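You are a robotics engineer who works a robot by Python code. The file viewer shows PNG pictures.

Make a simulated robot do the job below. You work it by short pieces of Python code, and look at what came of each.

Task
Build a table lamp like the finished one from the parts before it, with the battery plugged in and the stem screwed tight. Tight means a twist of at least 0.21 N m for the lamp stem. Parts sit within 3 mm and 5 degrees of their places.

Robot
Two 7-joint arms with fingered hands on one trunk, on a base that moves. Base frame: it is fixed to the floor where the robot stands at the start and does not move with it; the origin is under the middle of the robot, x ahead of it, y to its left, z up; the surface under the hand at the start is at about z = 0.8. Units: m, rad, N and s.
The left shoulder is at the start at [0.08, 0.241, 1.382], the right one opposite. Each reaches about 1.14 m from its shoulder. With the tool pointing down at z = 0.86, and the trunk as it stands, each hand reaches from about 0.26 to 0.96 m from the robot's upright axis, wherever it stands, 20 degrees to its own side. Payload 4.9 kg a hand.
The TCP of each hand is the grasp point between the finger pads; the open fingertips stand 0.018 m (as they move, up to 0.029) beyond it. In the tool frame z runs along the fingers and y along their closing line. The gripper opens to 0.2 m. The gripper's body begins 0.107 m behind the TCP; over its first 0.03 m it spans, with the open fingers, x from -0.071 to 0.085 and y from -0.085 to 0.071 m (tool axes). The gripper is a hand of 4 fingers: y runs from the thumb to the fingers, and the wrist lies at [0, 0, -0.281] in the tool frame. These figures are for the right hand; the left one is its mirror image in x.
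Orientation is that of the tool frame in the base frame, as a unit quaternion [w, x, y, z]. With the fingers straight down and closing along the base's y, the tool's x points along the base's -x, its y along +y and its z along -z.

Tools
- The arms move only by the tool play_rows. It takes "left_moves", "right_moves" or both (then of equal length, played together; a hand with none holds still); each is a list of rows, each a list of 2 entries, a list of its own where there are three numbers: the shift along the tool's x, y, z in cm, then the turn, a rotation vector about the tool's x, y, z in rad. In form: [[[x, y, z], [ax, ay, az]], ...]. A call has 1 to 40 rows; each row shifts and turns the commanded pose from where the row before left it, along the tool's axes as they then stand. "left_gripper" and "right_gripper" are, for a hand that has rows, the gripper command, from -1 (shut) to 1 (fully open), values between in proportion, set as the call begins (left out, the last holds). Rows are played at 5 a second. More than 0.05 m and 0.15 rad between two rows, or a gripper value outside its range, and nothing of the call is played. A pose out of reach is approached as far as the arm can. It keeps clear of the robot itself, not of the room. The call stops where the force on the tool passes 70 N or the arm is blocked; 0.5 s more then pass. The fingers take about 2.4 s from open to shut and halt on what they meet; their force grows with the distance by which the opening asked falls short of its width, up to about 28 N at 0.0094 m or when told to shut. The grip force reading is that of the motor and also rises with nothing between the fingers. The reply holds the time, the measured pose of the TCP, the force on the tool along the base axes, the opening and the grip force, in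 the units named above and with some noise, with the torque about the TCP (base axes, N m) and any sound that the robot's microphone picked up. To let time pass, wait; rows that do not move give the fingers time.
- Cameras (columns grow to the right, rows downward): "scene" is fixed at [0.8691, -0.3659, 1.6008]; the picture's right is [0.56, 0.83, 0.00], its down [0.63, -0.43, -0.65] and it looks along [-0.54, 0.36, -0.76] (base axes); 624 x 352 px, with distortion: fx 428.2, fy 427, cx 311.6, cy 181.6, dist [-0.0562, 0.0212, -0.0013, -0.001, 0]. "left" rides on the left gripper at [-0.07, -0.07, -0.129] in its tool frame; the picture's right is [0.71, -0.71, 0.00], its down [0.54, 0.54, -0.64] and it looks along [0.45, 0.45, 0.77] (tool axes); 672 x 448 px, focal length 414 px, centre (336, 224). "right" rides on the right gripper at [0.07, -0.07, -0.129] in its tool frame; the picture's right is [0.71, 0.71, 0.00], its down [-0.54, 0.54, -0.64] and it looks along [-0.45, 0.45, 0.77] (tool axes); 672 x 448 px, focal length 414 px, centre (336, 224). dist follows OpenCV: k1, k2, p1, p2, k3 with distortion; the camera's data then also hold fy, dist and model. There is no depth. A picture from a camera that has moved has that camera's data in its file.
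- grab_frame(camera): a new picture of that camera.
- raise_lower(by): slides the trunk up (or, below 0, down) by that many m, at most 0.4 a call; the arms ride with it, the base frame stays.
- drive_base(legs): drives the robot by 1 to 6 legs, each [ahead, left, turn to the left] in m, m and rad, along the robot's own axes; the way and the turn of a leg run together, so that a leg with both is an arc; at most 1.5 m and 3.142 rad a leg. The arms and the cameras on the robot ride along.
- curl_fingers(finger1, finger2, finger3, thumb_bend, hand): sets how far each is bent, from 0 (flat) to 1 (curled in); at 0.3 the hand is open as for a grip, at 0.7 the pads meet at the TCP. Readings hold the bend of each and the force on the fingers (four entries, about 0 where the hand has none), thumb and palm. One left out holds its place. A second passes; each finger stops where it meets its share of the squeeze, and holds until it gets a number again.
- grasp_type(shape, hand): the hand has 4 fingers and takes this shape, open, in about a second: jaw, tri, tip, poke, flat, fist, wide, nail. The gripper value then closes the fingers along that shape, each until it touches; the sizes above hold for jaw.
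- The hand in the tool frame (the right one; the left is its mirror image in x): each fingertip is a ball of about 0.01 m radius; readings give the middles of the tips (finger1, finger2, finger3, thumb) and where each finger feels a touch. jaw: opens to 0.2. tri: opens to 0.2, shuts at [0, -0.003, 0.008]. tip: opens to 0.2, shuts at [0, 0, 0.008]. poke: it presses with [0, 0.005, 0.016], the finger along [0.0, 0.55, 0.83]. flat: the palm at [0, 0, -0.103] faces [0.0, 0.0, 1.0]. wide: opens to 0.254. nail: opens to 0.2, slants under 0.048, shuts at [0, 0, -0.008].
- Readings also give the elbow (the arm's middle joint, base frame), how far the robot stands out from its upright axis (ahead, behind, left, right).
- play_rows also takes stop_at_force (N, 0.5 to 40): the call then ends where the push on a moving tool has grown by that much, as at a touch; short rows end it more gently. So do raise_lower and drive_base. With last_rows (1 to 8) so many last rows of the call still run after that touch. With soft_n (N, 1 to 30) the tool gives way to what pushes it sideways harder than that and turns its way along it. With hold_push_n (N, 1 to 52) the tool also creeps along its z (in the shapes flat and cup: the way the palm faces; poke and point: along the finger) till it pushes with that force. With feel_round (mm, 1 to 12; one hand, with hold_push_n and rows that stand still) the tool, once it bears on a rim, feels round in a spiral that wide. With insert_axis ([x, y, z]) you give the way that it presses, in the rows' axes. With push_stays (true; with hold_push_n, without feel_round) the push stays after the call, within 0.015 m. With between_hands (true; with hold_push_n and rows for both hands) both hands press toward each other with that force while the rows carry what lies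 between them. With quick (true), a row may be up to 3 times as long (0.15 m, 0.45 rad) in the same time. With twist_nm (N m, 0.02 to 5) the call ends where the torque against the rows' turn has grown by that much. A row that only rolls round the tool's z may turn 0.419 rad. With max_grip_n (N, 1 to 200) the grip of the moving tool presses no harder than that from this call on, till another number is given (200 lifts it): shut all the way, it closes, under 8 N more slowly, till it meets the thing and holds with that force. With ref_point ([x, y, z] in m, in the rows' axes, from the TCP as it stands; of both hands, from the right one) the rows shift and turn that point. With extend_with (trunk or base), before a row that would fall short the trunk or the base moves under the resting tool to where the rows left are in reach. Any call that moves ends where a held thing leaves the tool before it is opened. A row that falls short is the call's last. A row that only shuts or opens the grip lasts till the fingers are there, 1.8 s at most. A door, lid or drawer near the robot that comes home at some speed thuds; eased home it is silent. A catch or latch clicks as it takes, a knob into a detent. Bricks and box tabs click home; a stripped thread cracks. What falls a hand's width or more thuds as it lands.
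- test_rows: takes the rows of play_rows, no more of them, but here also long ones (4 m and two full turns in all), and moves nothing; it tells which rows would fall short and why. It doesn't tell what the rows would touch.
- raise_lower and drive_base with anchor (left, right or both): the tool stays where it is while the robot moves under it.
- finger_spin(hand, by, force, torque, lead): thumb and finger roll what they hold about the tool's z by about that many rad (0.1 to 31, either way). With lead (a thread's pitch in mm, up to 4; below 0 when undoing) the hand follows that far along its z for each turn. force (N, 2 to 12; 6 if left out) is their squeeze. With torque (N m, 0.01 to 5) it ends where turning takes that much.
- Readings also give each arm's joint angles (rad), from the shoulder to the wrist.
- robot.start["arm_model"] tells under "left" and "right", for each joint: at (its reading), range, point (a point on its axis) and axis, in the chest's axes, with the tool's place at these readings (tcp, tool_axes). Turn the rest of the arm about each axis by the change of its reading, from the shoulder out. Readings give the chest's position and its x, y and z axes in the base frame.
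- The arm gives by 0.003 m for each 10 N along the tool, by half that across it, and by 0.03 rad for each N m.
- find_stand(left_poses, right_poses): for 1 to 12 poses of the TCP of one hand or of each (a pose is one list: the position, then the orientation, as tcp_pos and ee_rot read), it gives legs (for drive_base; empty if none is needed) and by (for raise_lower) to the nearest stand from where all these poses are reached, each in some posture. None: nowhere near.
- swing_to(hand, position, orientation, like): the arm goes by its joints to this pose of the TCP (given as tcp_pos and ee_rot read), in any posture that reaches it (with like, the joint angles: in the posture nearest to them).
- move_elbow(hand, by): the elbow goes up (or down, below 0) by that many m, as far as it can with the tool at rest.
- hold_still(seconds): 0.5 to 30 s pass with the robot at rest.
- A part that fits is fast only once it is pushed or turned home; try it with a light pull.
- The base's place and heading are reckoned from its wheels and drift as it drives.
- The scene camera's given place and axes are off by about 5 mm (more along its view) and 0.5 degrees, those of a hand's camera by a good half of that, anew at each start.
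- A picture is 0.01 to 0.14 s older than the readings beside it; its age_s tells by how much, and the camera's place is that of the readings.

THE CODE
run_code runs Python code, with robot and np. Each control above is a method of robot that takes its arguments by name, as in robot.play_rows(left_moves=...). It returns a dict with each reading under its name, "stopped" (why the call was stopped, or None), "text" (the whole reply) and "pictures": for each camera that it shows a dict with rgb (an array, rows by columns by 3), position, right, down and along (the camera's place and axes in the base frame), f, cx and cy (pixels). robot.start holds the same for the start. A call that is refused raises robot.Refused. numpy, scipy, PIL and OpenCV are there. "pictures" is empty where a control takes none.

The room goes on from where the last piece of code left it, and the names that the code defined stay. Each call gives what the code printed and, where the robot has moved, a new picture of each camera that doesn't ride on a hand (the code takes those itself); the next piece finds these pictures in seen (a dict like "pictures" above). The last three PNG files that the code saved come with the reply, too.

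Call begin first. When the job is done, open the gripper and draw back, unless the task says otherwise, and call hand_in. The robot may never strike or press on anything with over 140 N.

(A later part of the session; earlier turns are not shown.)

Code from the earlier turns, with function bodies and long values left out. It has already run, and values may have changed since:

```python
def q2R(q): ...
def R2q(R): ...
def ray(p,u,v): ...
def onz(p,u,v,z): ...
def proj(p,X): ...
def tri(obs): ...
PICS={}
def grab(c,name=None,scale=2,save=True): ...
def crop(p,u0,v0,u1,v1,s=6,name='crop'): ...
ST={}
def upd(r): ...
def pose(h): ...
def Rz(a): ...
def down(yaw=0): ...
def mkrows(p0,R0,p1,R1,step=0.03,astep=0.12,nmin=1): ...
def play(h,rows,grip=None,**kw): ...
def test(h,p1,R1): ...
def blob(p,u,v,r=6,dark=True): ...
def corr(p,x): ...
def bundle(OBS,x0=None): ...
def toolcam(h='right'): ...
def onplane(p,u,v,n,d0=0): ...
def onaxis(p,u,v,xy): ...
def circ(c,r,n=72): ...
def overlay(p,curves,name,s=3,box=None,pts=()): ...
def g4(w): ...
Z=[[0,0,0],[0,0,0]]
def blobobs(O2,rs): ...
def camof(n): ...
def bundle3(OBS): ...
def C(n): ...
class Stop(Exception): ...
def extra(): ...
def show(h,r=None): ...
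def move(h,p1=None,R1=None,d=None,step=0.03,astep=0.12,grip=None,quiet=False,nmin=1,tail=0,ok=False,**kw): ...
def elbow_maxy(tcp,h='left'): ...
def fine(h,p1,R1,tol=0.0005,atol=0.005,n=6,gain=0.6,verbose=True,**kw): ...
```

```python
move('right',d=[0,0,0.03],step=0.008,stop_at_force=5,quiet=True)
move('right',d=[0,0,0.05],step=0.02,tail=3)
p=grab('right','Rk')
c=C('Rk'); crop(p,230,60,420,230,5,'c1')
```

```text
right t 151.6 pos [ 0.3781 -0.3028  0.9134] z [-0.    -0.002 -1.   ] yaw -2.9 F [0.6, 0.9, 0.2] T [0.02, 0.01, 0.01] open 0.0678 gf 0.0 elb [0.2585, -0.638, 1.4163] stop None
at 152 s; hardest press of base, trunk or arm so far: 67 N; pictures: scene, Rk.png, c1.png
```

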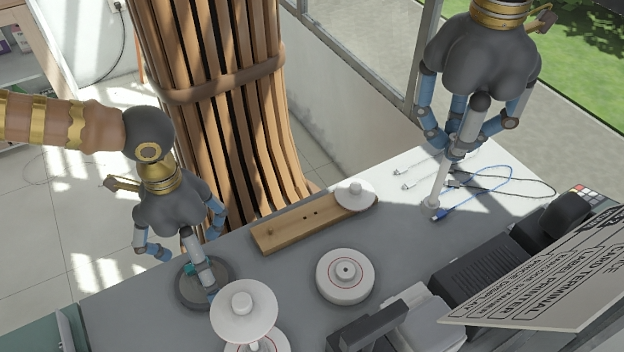

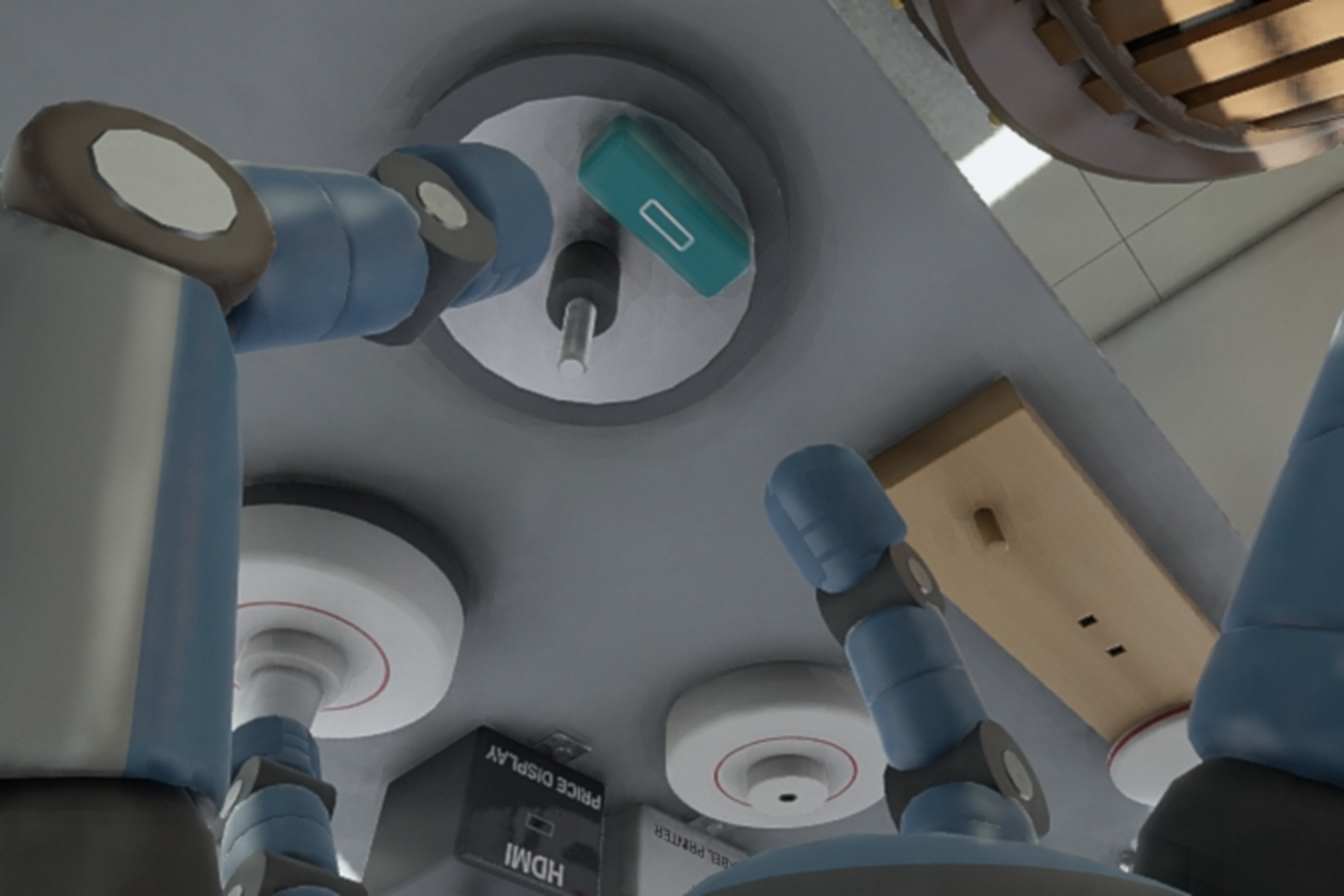

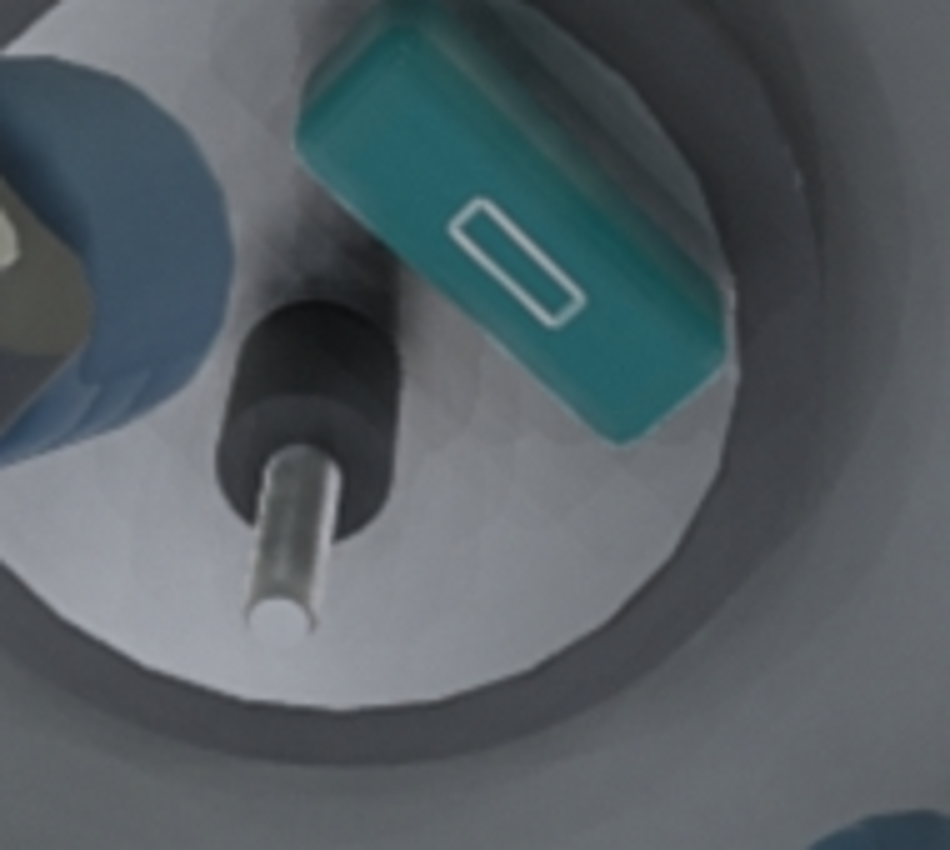

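```python
for n,pts in dict(Tm90=[(988,380),(1147,288),(826,478),(945,411),(1030,322),(1062,300),(850,432),(878,414)],La=[(292,337),(420,428),(457,456),(573,532),(603,558),(782,680),(527,467),(368,346)]).items():
    print(n);print(np.array([onz(C(n),u/2,v/2,0.801) for u,v in pts]))
print(elbow_maxy([0.64,0.05,1.34]))
test('left',[0.64,0.05,1.34],pose('left')[1])
move('left',[0.64,0.05,1.34],step=0.02,tail=2); print(ST['stands out'],ST['left_joint angles'])
```

```text
Tm90
[[ 0.6675 -0.064   0.801 ]
 [ 0.6743  0.0305  0.801 ]
 [ 0.6622 -0.1816  0.801 ]
 [ 0.6695 -0.0952  0.801 ]
 [ 0.6488 -0.0259  0.801 ]
 [ 0.6485 -0.0061  0.801 ]
 [ 0.6419 -0.1467  0.801 ]
 [ 0.6425 -0.1257  0.801 ]]
La
[[ 0.6616 -0.18    0.801 ]
 [ 0.6666 -0.0934  0.801 ]
 [ 0.6694 -0.0645  0.801 ]
 [ 0.6704  0.0301  0.801 ]
 [ 0.6754  0.0615  0.801 ]
 [ 0.6824  0.2592  0.801 ]
 [ 0.6462 -0.0279  0.801 ]
 [ 0.6374 -0.1469  0.801 ]]
0.43321729248383
every row is in reach
left fingertips at the last pose, as now bent (base frame): [[0.63, 0.062, 1.333], [0.63, 0.041, 1.334], [0.651, 0.041, 1.333], [0.652, 0.062, 1.333]]
left t 154.5 pos [0.6415 0.0498 1.3398] z [ 0.0032 -0.0079 -1.    ] yaw 134.4 F [-0.3, 0.5, -0.6] T [-0.01, -0.01, 0.0] open 0.0138 gf 18.4 elb [0.4662, 0.4283, 1.6604] stop None
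[0.714, 0.3, 0.508, 0.719] [0.559, 1.861, -1.613, 1.829, 1.836, -1.45, -1.115]
at 155 s; hardest press of base, trunk or arm so far: 67 N; pictures: scene
```

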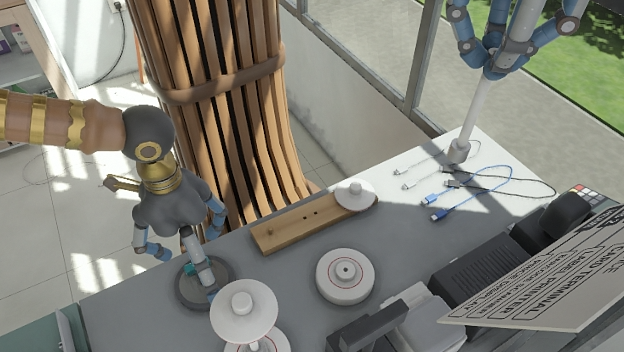

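```python
move('right',d=[0,0,0.03],quiet=True)
upd(robot.grasp_type(shape='jaw',hand='right'))
RC=down(-45)
move('right',[0.41,-0.10,0.95],RC,grip=g4(0.14),quiet=True)
move('right',[0.562,-0.0605,0.94],RC,step=0.02,quiet=True)
move('right',[0.562,-0.0605,0.875],RC,step=0.012,stop_at_force=5,tail=3)
p=grab('right','Rl'); c=C('Rl'); print(ST['right_fingertips'])
```

```text
right t 164.5 pos [ 0.5631 -0.0606  0.8725] z [ 0.0026  0.0011 -1.    ] yaw -45.0 F [-0.1, -0.2, -0.2] T [0.0, 0.0, -0.03] open 0.1398 gf 0.1 elb [0.3788, -0.4248, 1.2533] stop None
[[0.0794, 0.0001, 0.0081], [0.0001, 0.0788, 0.0084], [-0.0789, -0.0006, 0.0085], [-0.0005, -0.0799, 0.0081]]
at 165 s; hardest press of base, trunk or arm so far: 67 N; pictures: scene, Rl.png
```

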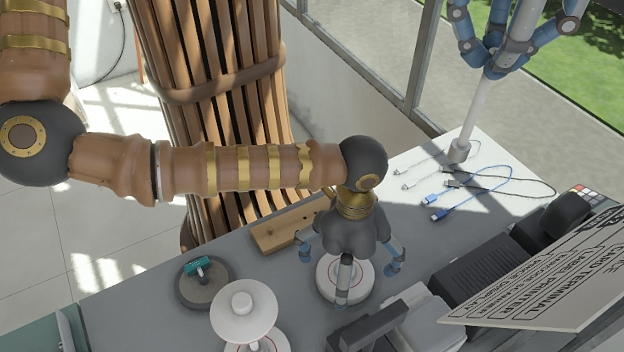

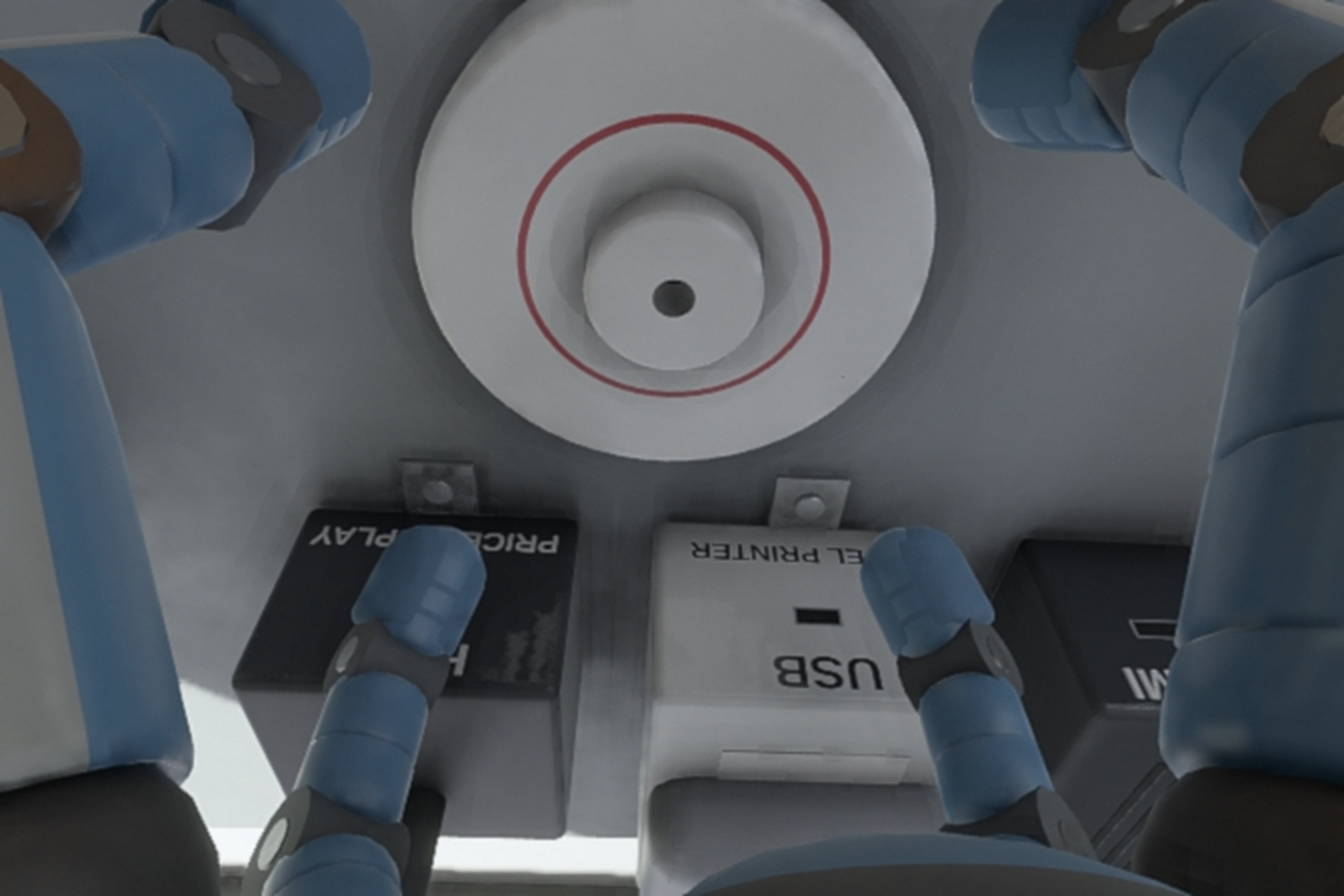

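```python
u,v=blob(p,337,149.3,r=15); cv_=onz(c,u,v,0.8388); print(u,v,cv_)
move('right',[cv_[0],cv_[1],0.845],RC,step=0.006,stop_at_force=4,tail=1)
move('right',[cv_[0],cv_[1],0.8245],RC,step=0.004,stop_at_force=4,tail=3)
p=grab('right','Rm'); print(ST['right_finger forces'])
```

```text
337.0211028076121 149.22774208492328 [ 0.5618 -0.0622  0.8388]
right t 166.1 pos [ 0.5612 -0.0622  0.8436] z [-0.0074  0.0031 -1.    ] yaw -45.0 F [-1.0, 0.2, 1.7] T [-0.01, -0.01, -0.01] open 0.1398 gf 0.1 elb [0.3738, -0.4146, 1.2403] stop None
right t 167.8 pos [ 0.561  -0.062   0.8262] z [-0.0008 -0.0018 -1.    ] yaw -44.9 F [0.2, 0.5, -0.6] T [0.0, 0.0, 0.03] open 0.1398 gf 0.1 elb [0.371, -0.4128, 1.2356] stop None
[0.0, 0.1, 0.0, 0.1, 0.1, 0.1]
at 168 s; hardest press of base, trunk or arm so far: 67 N; pictures: scene, Rm.png
```

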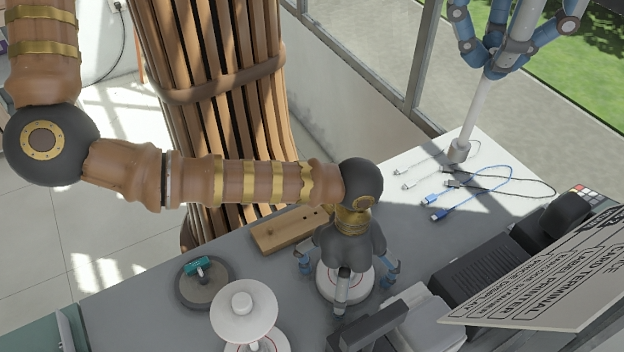

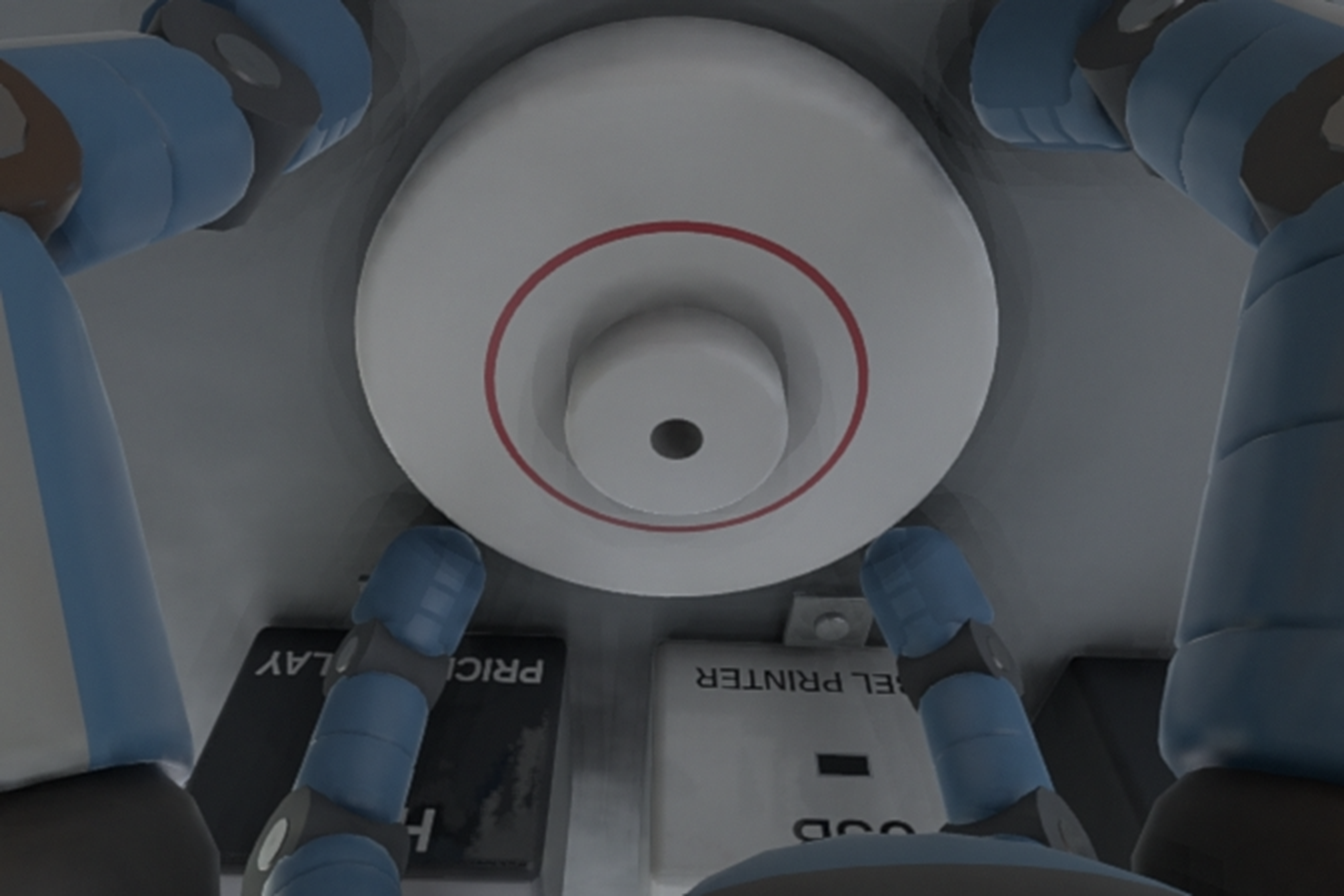

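```python
play('right',[[[0,0,0.15],[0,0,0]],Z])
r=play('right',[Z]*6,-1,max_grip_n=14); show('right'); print(ST['right_fingertips'],ST['right_finger forces'],ST.get('right_touch'))
GC=pose('right')
p=grab('right','Rn',save=False)
move('right',d=[0,0,0.03],step=0.006,stop_at_force=8,tail=3); print(ST.get('right_mean force'))
p=grab('right','Ro')
for n in ['Rn','Ro']: print(blob(PICS[n],338.5,222,r=19))
```

```text
right t 170.5 pos [ 0.5618 -0.0608  0.8229] z [-0.0008 -0.0018 -1.    ] yaw -44.9 F [0.2, 0.4, -0.2] T [0.02, 0.01, 0.0] open 0.1111 gf 13.6 elb [0.372, -0.4114, 1.235] stop None
[[0.0661, -0.0003, 0.0084], [0.0003, 0.0659, 0.0078], [-0.0658, 0.0002, 0.0079], [-0.0001, -0.0648, 0.008]] [12.5, 12.5, 11.5, 0.0, 12.6, 0.0] [[0.0591, 0.0001, 0.008], [0.0004, 0.0594, 0.0077], [-0.0591, -0.0002, 0.008], [0.0003, -0.0586, 0.0083]]
right t 172.5 pos [ 0.5632 -0.0627  0.854 ] z [-0.0008 -0.0018 -1.    ] yaw -44.9 F [-0.7, 0.4, 0.1] T [-0.01, -0.02, -0.01] open 0.1111 gf 14.1 elb [0.3772, -0.4199, 1.2454] stop None
[0.27, -0.3, -0.78]
(np.float64(336.70860503439843), np.float64(226.57432607905264))
(np.float64(336.7643120138499), np.float64(226.56323669259467))
at 173 s; hardest press of base, trunk or arm so far: 67 N; pictures: scene, Ro.png
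```

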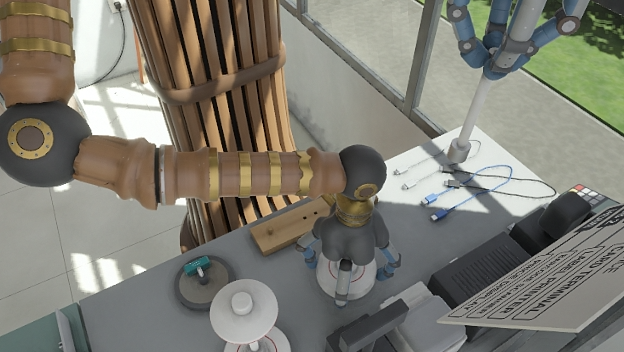

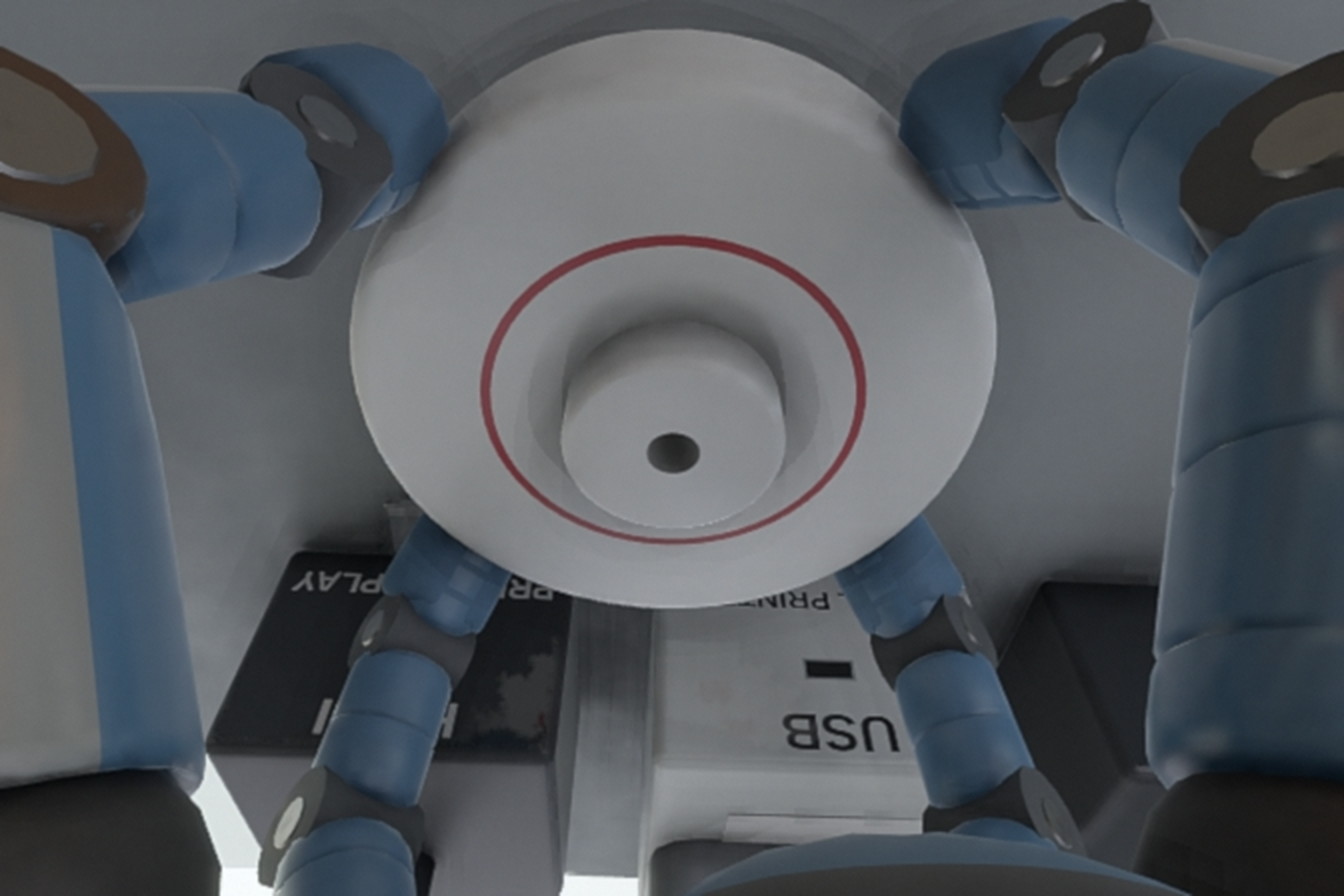

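```python
print('stud Rk',onz(C('Rk'),230+279/5,60+620/5,0.8687))
pR,RR=pose('right'); print('hole in tool',(onz(C('Ro'),336.75,226.57,pR[2]+0.8388-GC[0][2])-pR)@RR)
move('right',d=[-0.01,0,0.07],step=0.02,quiet=True)
move('right',[0.42,-0.12,0.925],RC,step=0.025,quiet=True)
move('right',[0.4125,-0.22,0.925],RC,step=0.025,tail=3)
p=grab('right','Rp')
```

```text
stud Rk [ 0.4124 -0.3066  0.8687]
hole in tool [-0.0005  0.0022 -0.0159]
right t 177.2 pos [ 0.4099 -0.2208  0.9278] z [-0.0008 -0.0018 -1.    ] yaw -44.9 F [-0.1, 0.4, 0.1] T [-0.03, 0.0, 0.01] open 0.1111 gf 14.5 elb [0.2534, -0.5932, 1.3097] stop None
at 177 s; hardest press of base, trunk or arm so far: 67 N; pictures: scene, Rp.png
```

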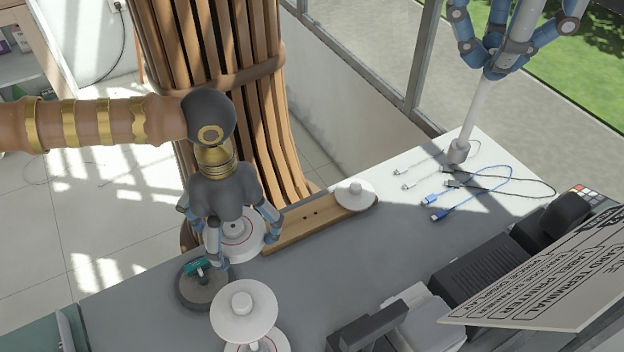

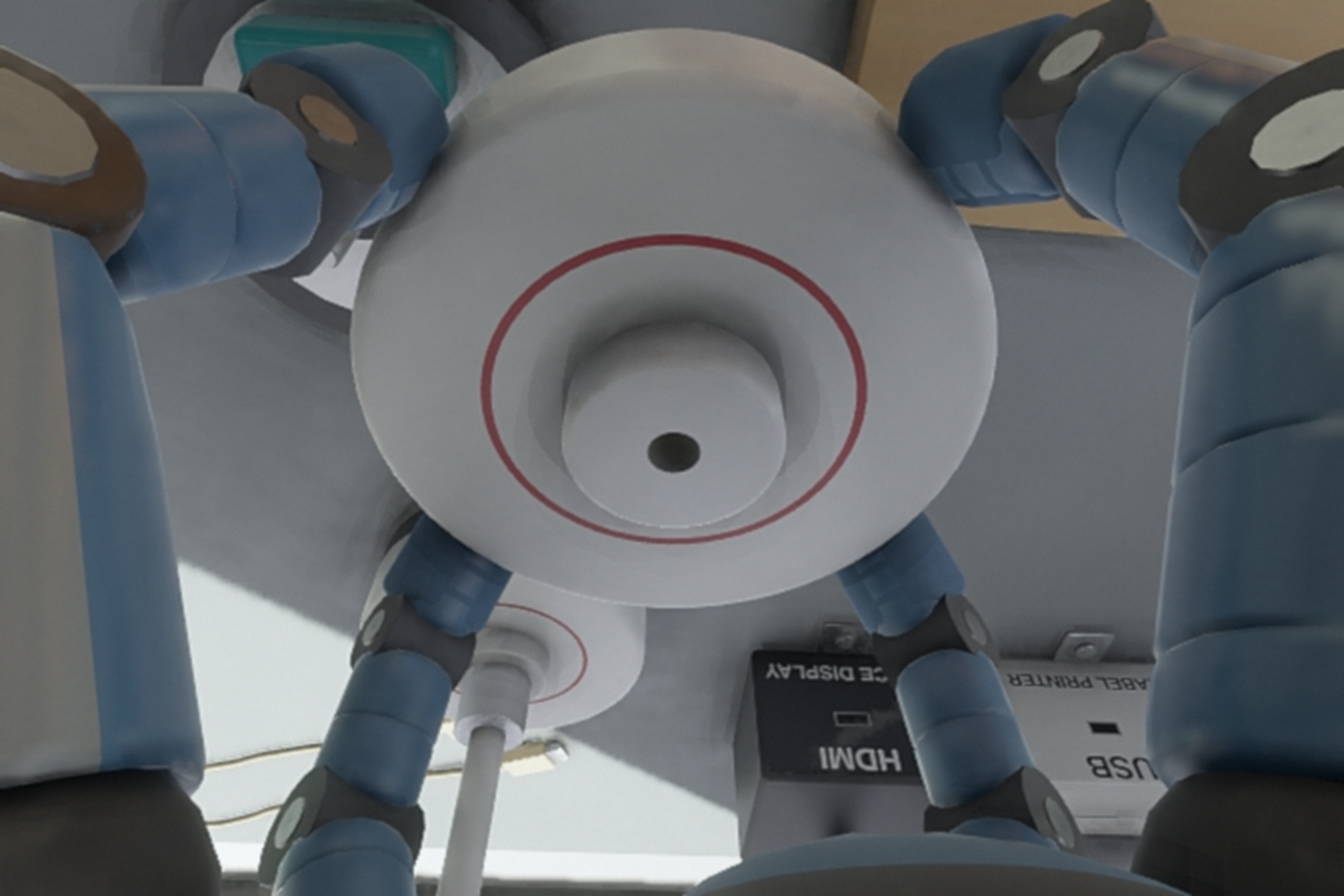

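```python
TCV=np.array([0.4117,-0.3074])
move('right',[*TCV,0.92],RC,step=0.02,tail=1,quiet=True)
move('right',[*TCV,0.876],RC,step=0.006,stop_at_force=4,tail=2)
fine('right',[*TCV,0.874],RC,tol=0.0007,atol=0.007,n=4)
r=play('right',[[[0,0,0.15],[0,0,0]]]*14,stop_at_force=3); show('right')
p=grab('right','Rq')
```

```text
right t 181.7 pos [ 0.41   -0.3091  0.8731] z [ 0.  0. -1.] yaw -45.0 F [0.1, -0.1, -0.2] T [-0.03, -0.01, 0.02] open 0.1111 gf 14.3 elb [0.204, -0.6225, 1.3299] stop None
   err mm [1.7 1.7 0.9] [ 0.  0. -0.]
   err mm [-1.7 -0.6  0.1] [ 0.  0. -0.]
   err mm [ 0.2 -1.8 -1. ] [ 0.007 -0.005  0.006]
   err mm [-0.8  0.3 -1.2] [ 0.007 -0.005  0.006]
right t 184.6 pos [ 0.4118 -0.3072  0.8734] z [ 0.0022 -0.0052 -1.    ] yaw -45.0 F [1.3, 0.4, -0.6] T [0.03, 0.0, -0.01] open 0.1111 gf 13.9 elb [0.2064, -0.6225, 1.329] stop None
right t 186.3 pos [ 0.4116 -0.3087  0.8685] z [ 0.0022 -0.0052 -1.    ] yaw -45.2 F [0.2, 0.3, 0.5] T [-0.04, 0.03, -0.03] open 0.1111 gf 13.7 elb [0.2049, -0.6198, 1.3271] stop stopped in row 6 (right hand): the force on the tool changed by as much as was asked; the commanded pose now lies on the row's line, as far along as the tool got
   >> stopped in row 6 (right hand): the force on the tool changed by as much as was asked; the commanded pose now lies on the row's line, as far along as the tool got
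at 186 s; hardest press of base, trunk or arm so far: 67 N; pictures: scene, Rq.png
```

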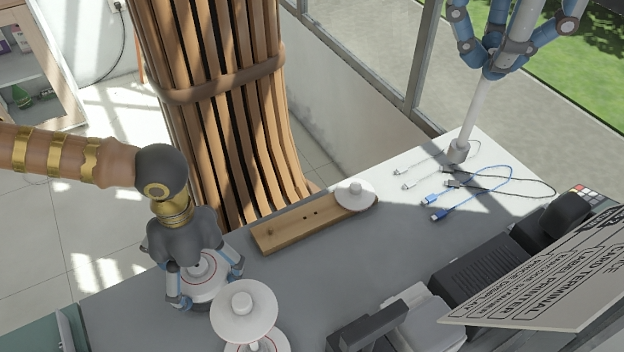

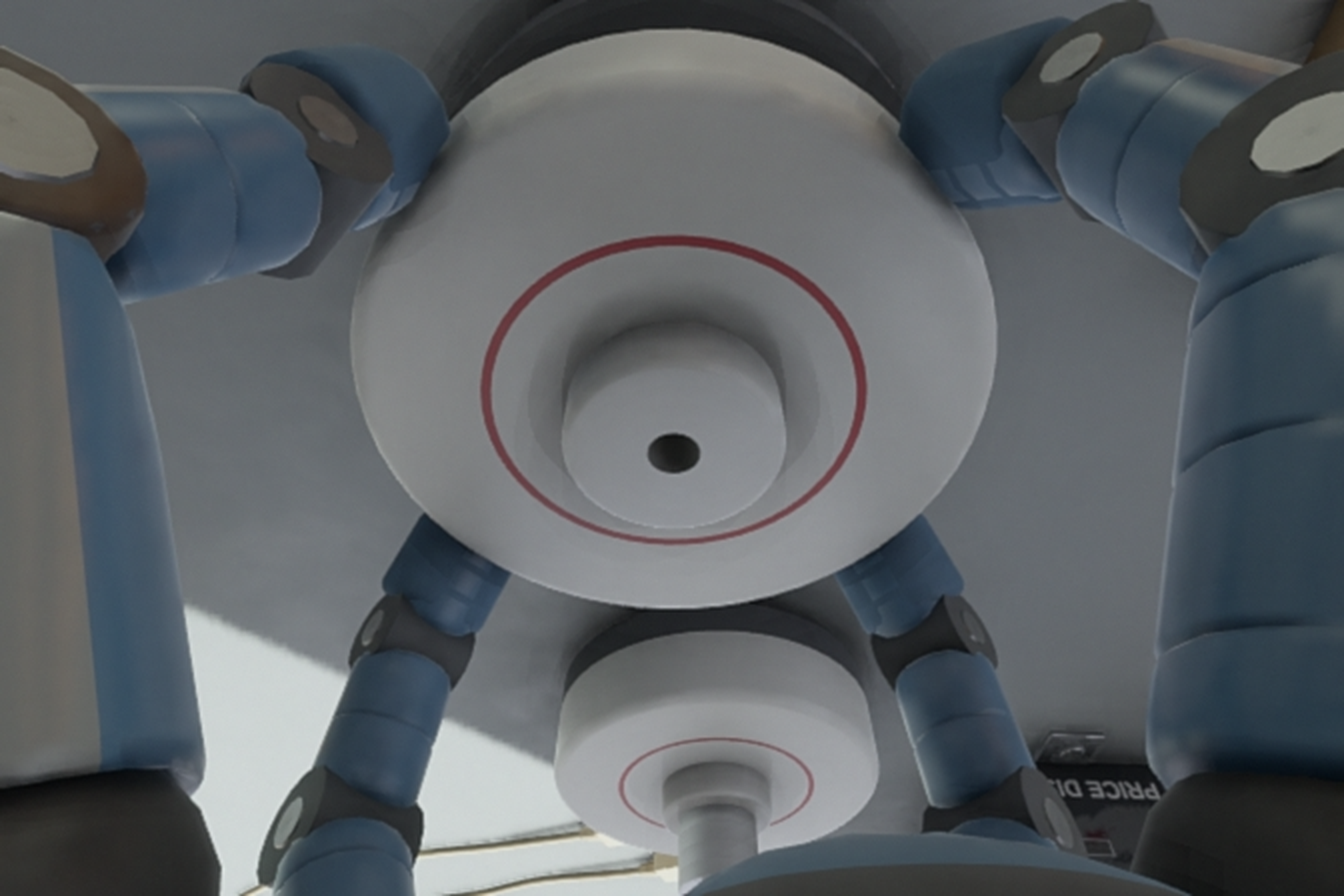

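```python
c=C('Rq')
def bright(p,g=0.5):
    q=dict(p); q['rgb']=(255*(p['rgb']/255.)**g).astype(np.uint8); return q
sx,sy=0.4125,-0.3068
overlay(bright(c),[circ([sx,sy,.812],.0585),circ([sx,sy,.8166],.05),circ([sx,sy,.801],.0585)],'c1',5,(210,0,470,90))
overlay(bright(C('Rk')),[circ([sx,sy,.812],.0585),circ([sx,sy,.8166],.05),circ([sx,sy,.801],.0585)],'c2',5,(180,0,420,220))
s=grab('scene','S6',save=False); crop(s,150,220,260,330,8,'c3')
```

```text
at 186 s; hardest press of base, trunk or arm so far: 67 N; pictures: c1.png, c2.png, c3.png
```

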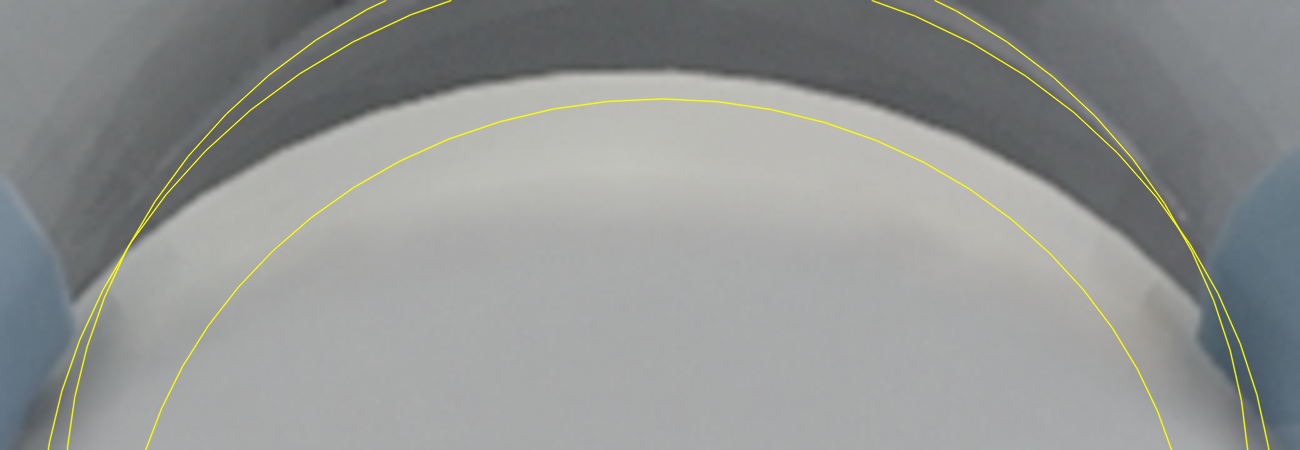

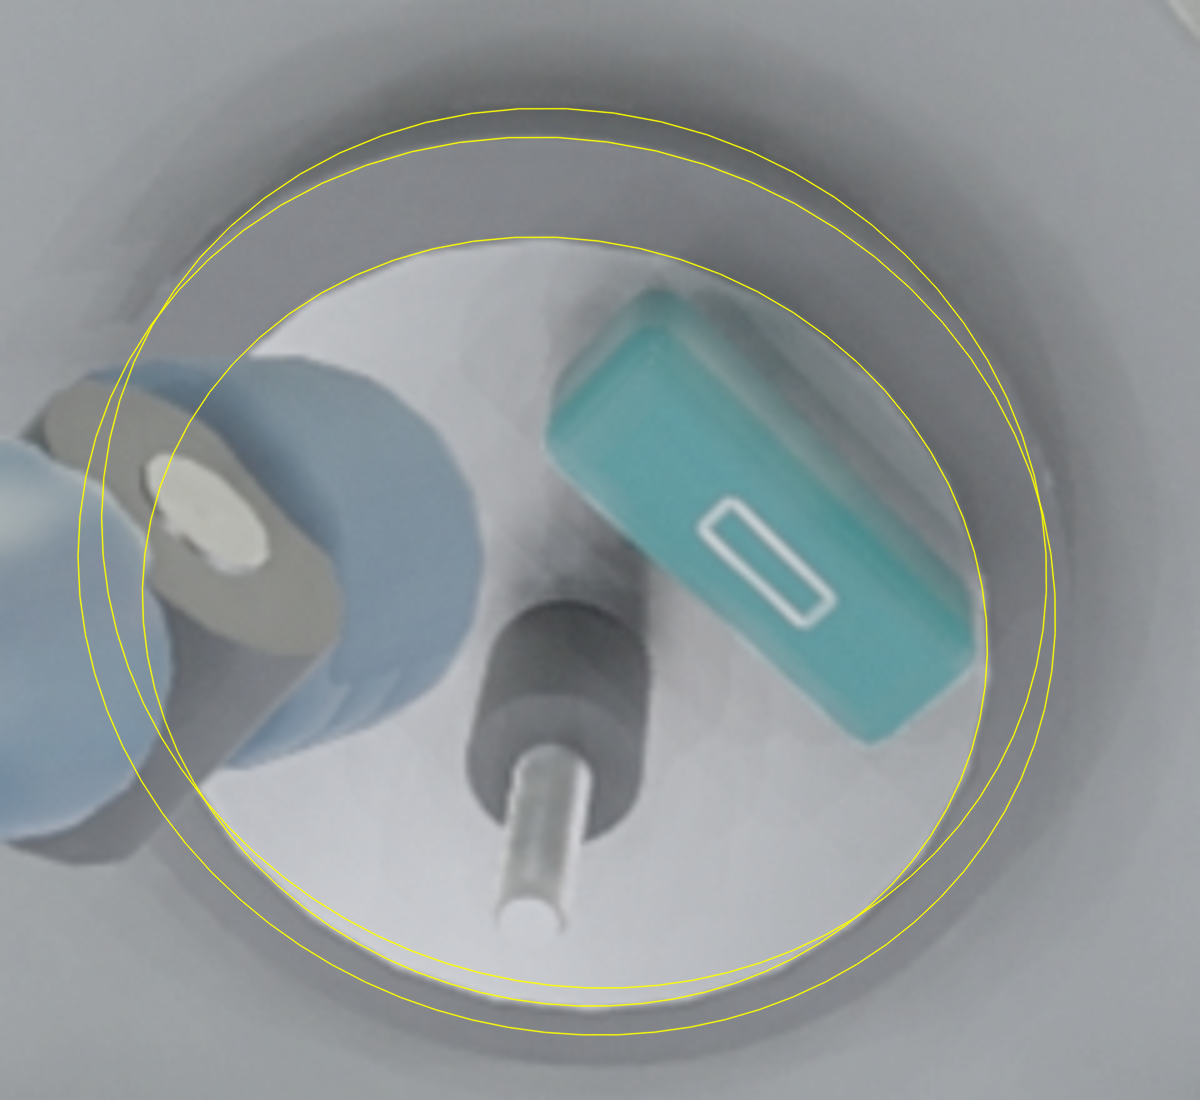

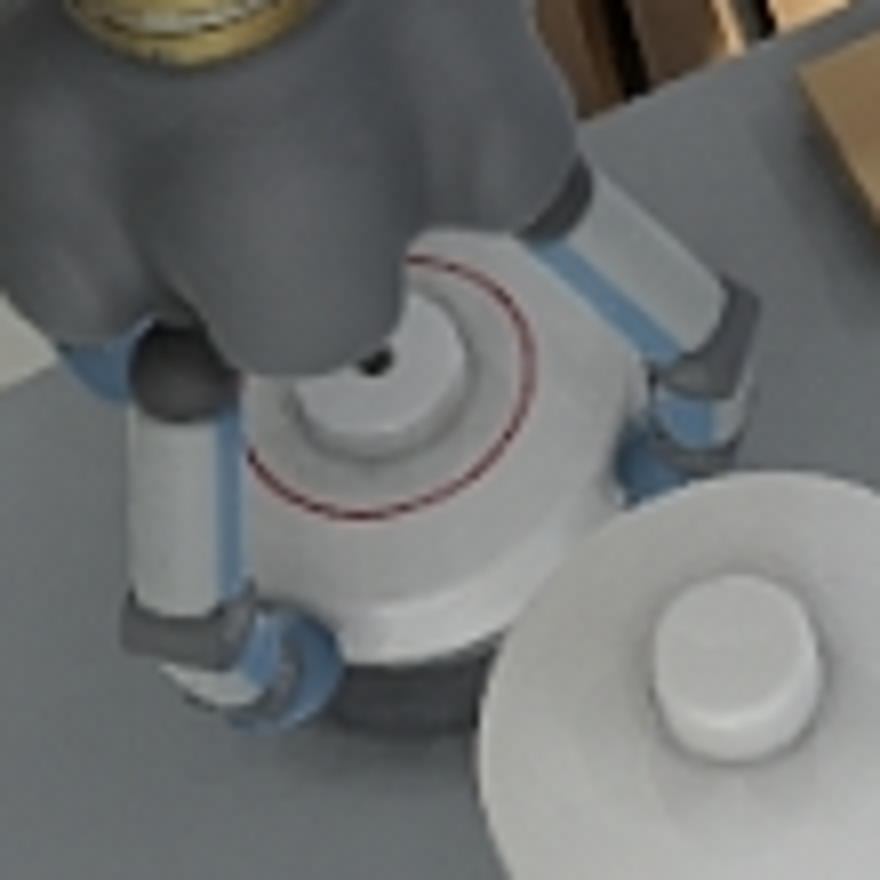

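```python
move('right',d=[0,0.0012,0.0015],tail=2)
r=play('right',[[[0,0,0.1],[0,0,0]]]*10,stop_at_force=4); show('right')
```

```text
right t 187.2 pos [ 0.4123 -0.3077  0.8693] z [ 0.0022 -0.0052 -1.    ] yaw -45.2 F [-0.3, 0.2, 0.1] T [0.03, 0.01, -0.01] open 0.1113 gf 14.1 elb [0.2049, -0.6198, 1.3271] stop None
right t 189.5 pos [ 0.4121 -0.3059  0.8595] z [ 0.0003 -0.0045 -1.    ] yaw -45.2 F [0.3, -0.8, 0.0] T [0.0, 0.04, 0.0] open 0.1115 gf 14.1 elb [0.2069, -0.62, 1.3244] stop None
at 190 s; hardest press of base, trunk or arm so far: 67 N; pictures: scene
```

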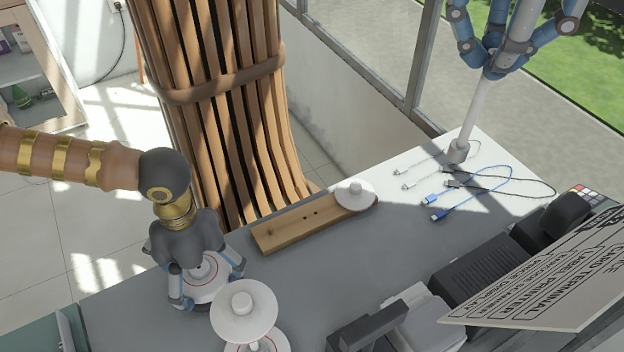

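```python
r=play('right',[[[0,0,0.15],[0,0,0]]]*19,stop_at_force=6); show('right')
r=upd(robot.hold_still(seconds=0.6)); print(ST.get('right_mean force'))
p=grab('right','Rr')
```

```text
right t 193.4 pos [ 0.4114 -0.3058  0.8386] z [-0.0008 -0.0018 -1.    ] yaw -45.0 F [0.0, -0.5, 1.4] T [0.03, 0.07, 0.0] open 0.1111 gf 14.0 elb [0.204, -0.614, 1.3121] stop stopped in row 17 (right hand): the force on the tool changed by as much as was asked; the commanded pose now lies on the row's line, as far along as the tool got
   >> stopped in row 17 (right hand): the force on the tool changed by as much as was asked; the commanded pose now lies on the row's line, as far along as the tool got
[-0.13, -0.02, 0.84]
at 194 s; hardest press of base, trunk or arm so far: 67 N; pictures: scene, Rr.png
```

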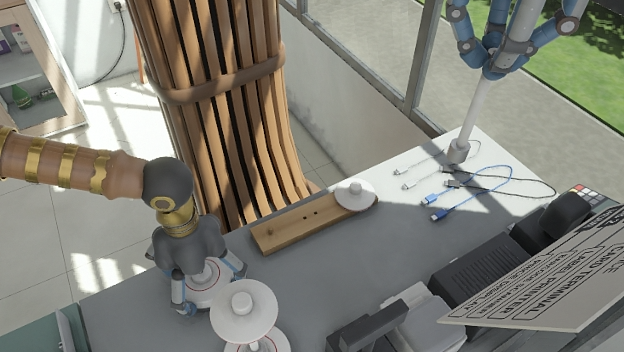

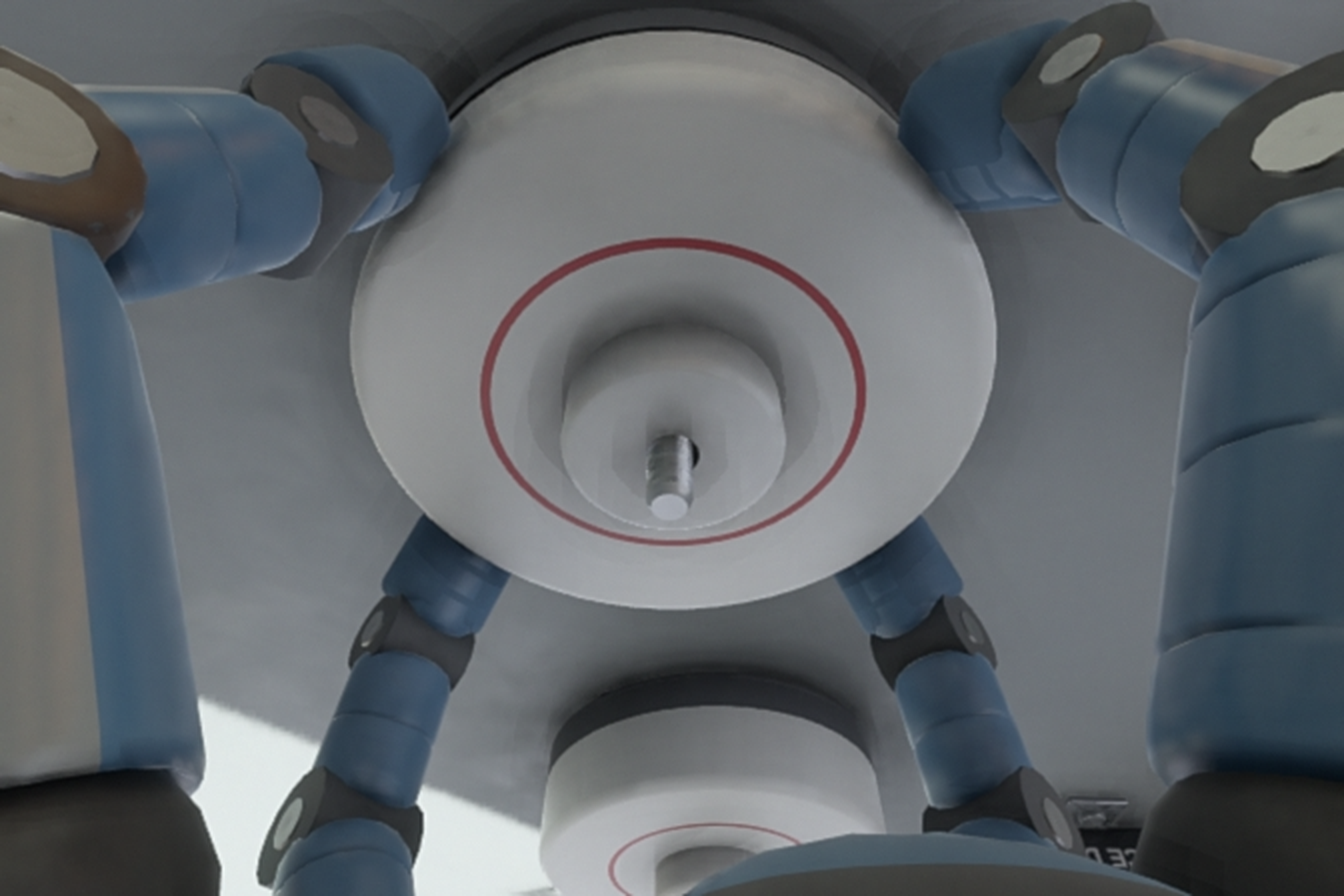

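```python
move('right',d=[0,-0.0005,0],tail=1,quiet=True)
r=play('right',[Z]*10,hold_push_n=8); show('right'); print(ST.get('right_mean force'))
p=grab('right','Rs',save=False); crop(p,210,0,470,280,4,'c1')
```

```text
right t 196.8 pos [ 0.4101 -0.3064  0.839 ] z [ 0.0018 -0.0008 -1.    ] yaw -45.2 F [-1.3, 0.0, 8.0] T [0.07, 0.06, -0.01] open 0.1117 gf 14.5 elb [0.2054, -0.6106, 1.3118] stop None
[-0.7, -0.34, 7.32]
at 197 s; hardest press of base, trunk or arm so far: 67 N; pictures: scene, c1.png
```

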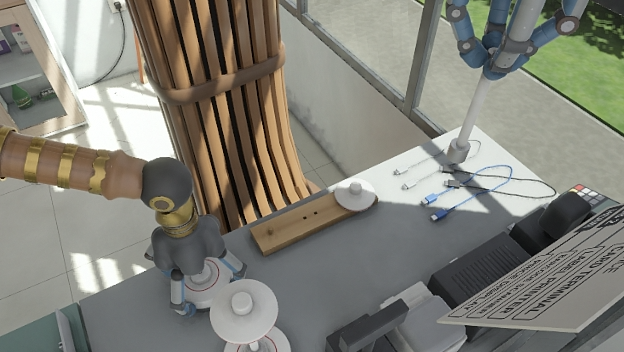

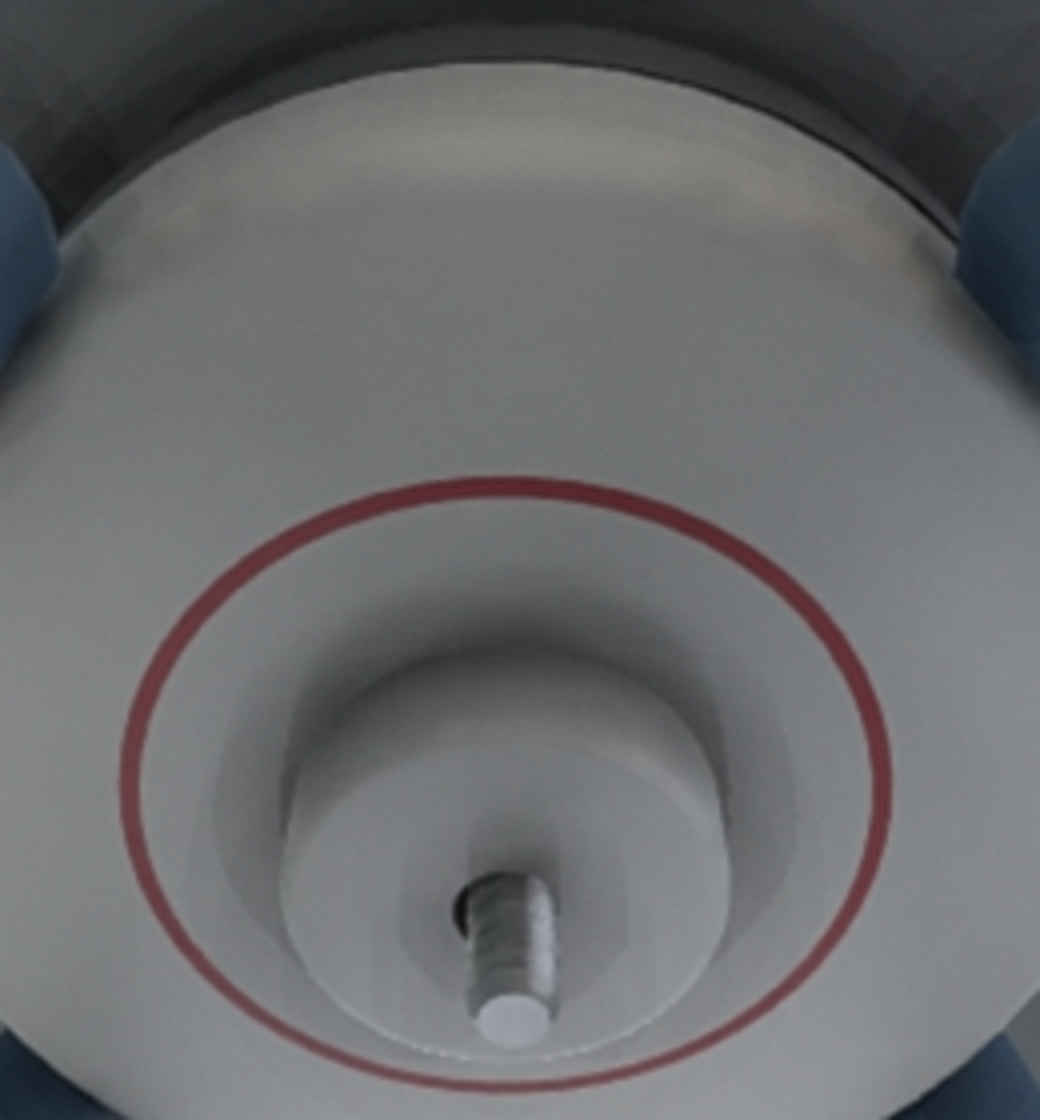

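```python
play('right',[[[0,0,-0.15],[0,0,0]],[[0,0,-0.1],[0,0,0]],Z]); show('right')
play('right',[Z]*6,g4(0.14))
move('right',d=[0,0,0.04],step=0.01,stop_at_force=5,quiet=True)
move('right',d=[0,0,0.04],step=0.02,tail=3)
p=grab('right','Rt')
move('right',[0.42,-0.36,0.95],down(0),grip=g4(0.12),tail=3)
p=grab('right','Ru')
```

```text
right t 197.5 pos [ 0.4114 -0.3067  0.8385] z [ 0.0003 -0.0045 -1.    ] yaw -45.2 F [-1.1, -1.6, 3.3] T [0.07, 0.1, 0.03] open 0.1118 gf 14.0 elb [0.2054, -0.6106, 1.3118] stop None
right t 203.6 pos [ 0.4099 -0.3083  0.921 ] z [ 0.0011 -0.0026 -1.    ] yaw -45.3 F [-1.4, 0.8, 0.5] T [0.01, 0.01, 0.0] open 0.1388 gf 0.1 elb [0.2047, -0.6375, 1.3544] stop None
right t 205.7 pos [ 0.4222 -0.3581  0.9483] z [-0.     0.002 -1.   ] yaw 0.1 F [0.4, -0.4, -1.6] T [-0.02, 0.0, 0.0] open 0.1194 gf 0.0 elb [0.2447, -0.6526, 1.469] stop None
at 206 s; hardest press of base, trunk or arm so far: 67 N; pictures: scene, Rt.png, Ru.png
```

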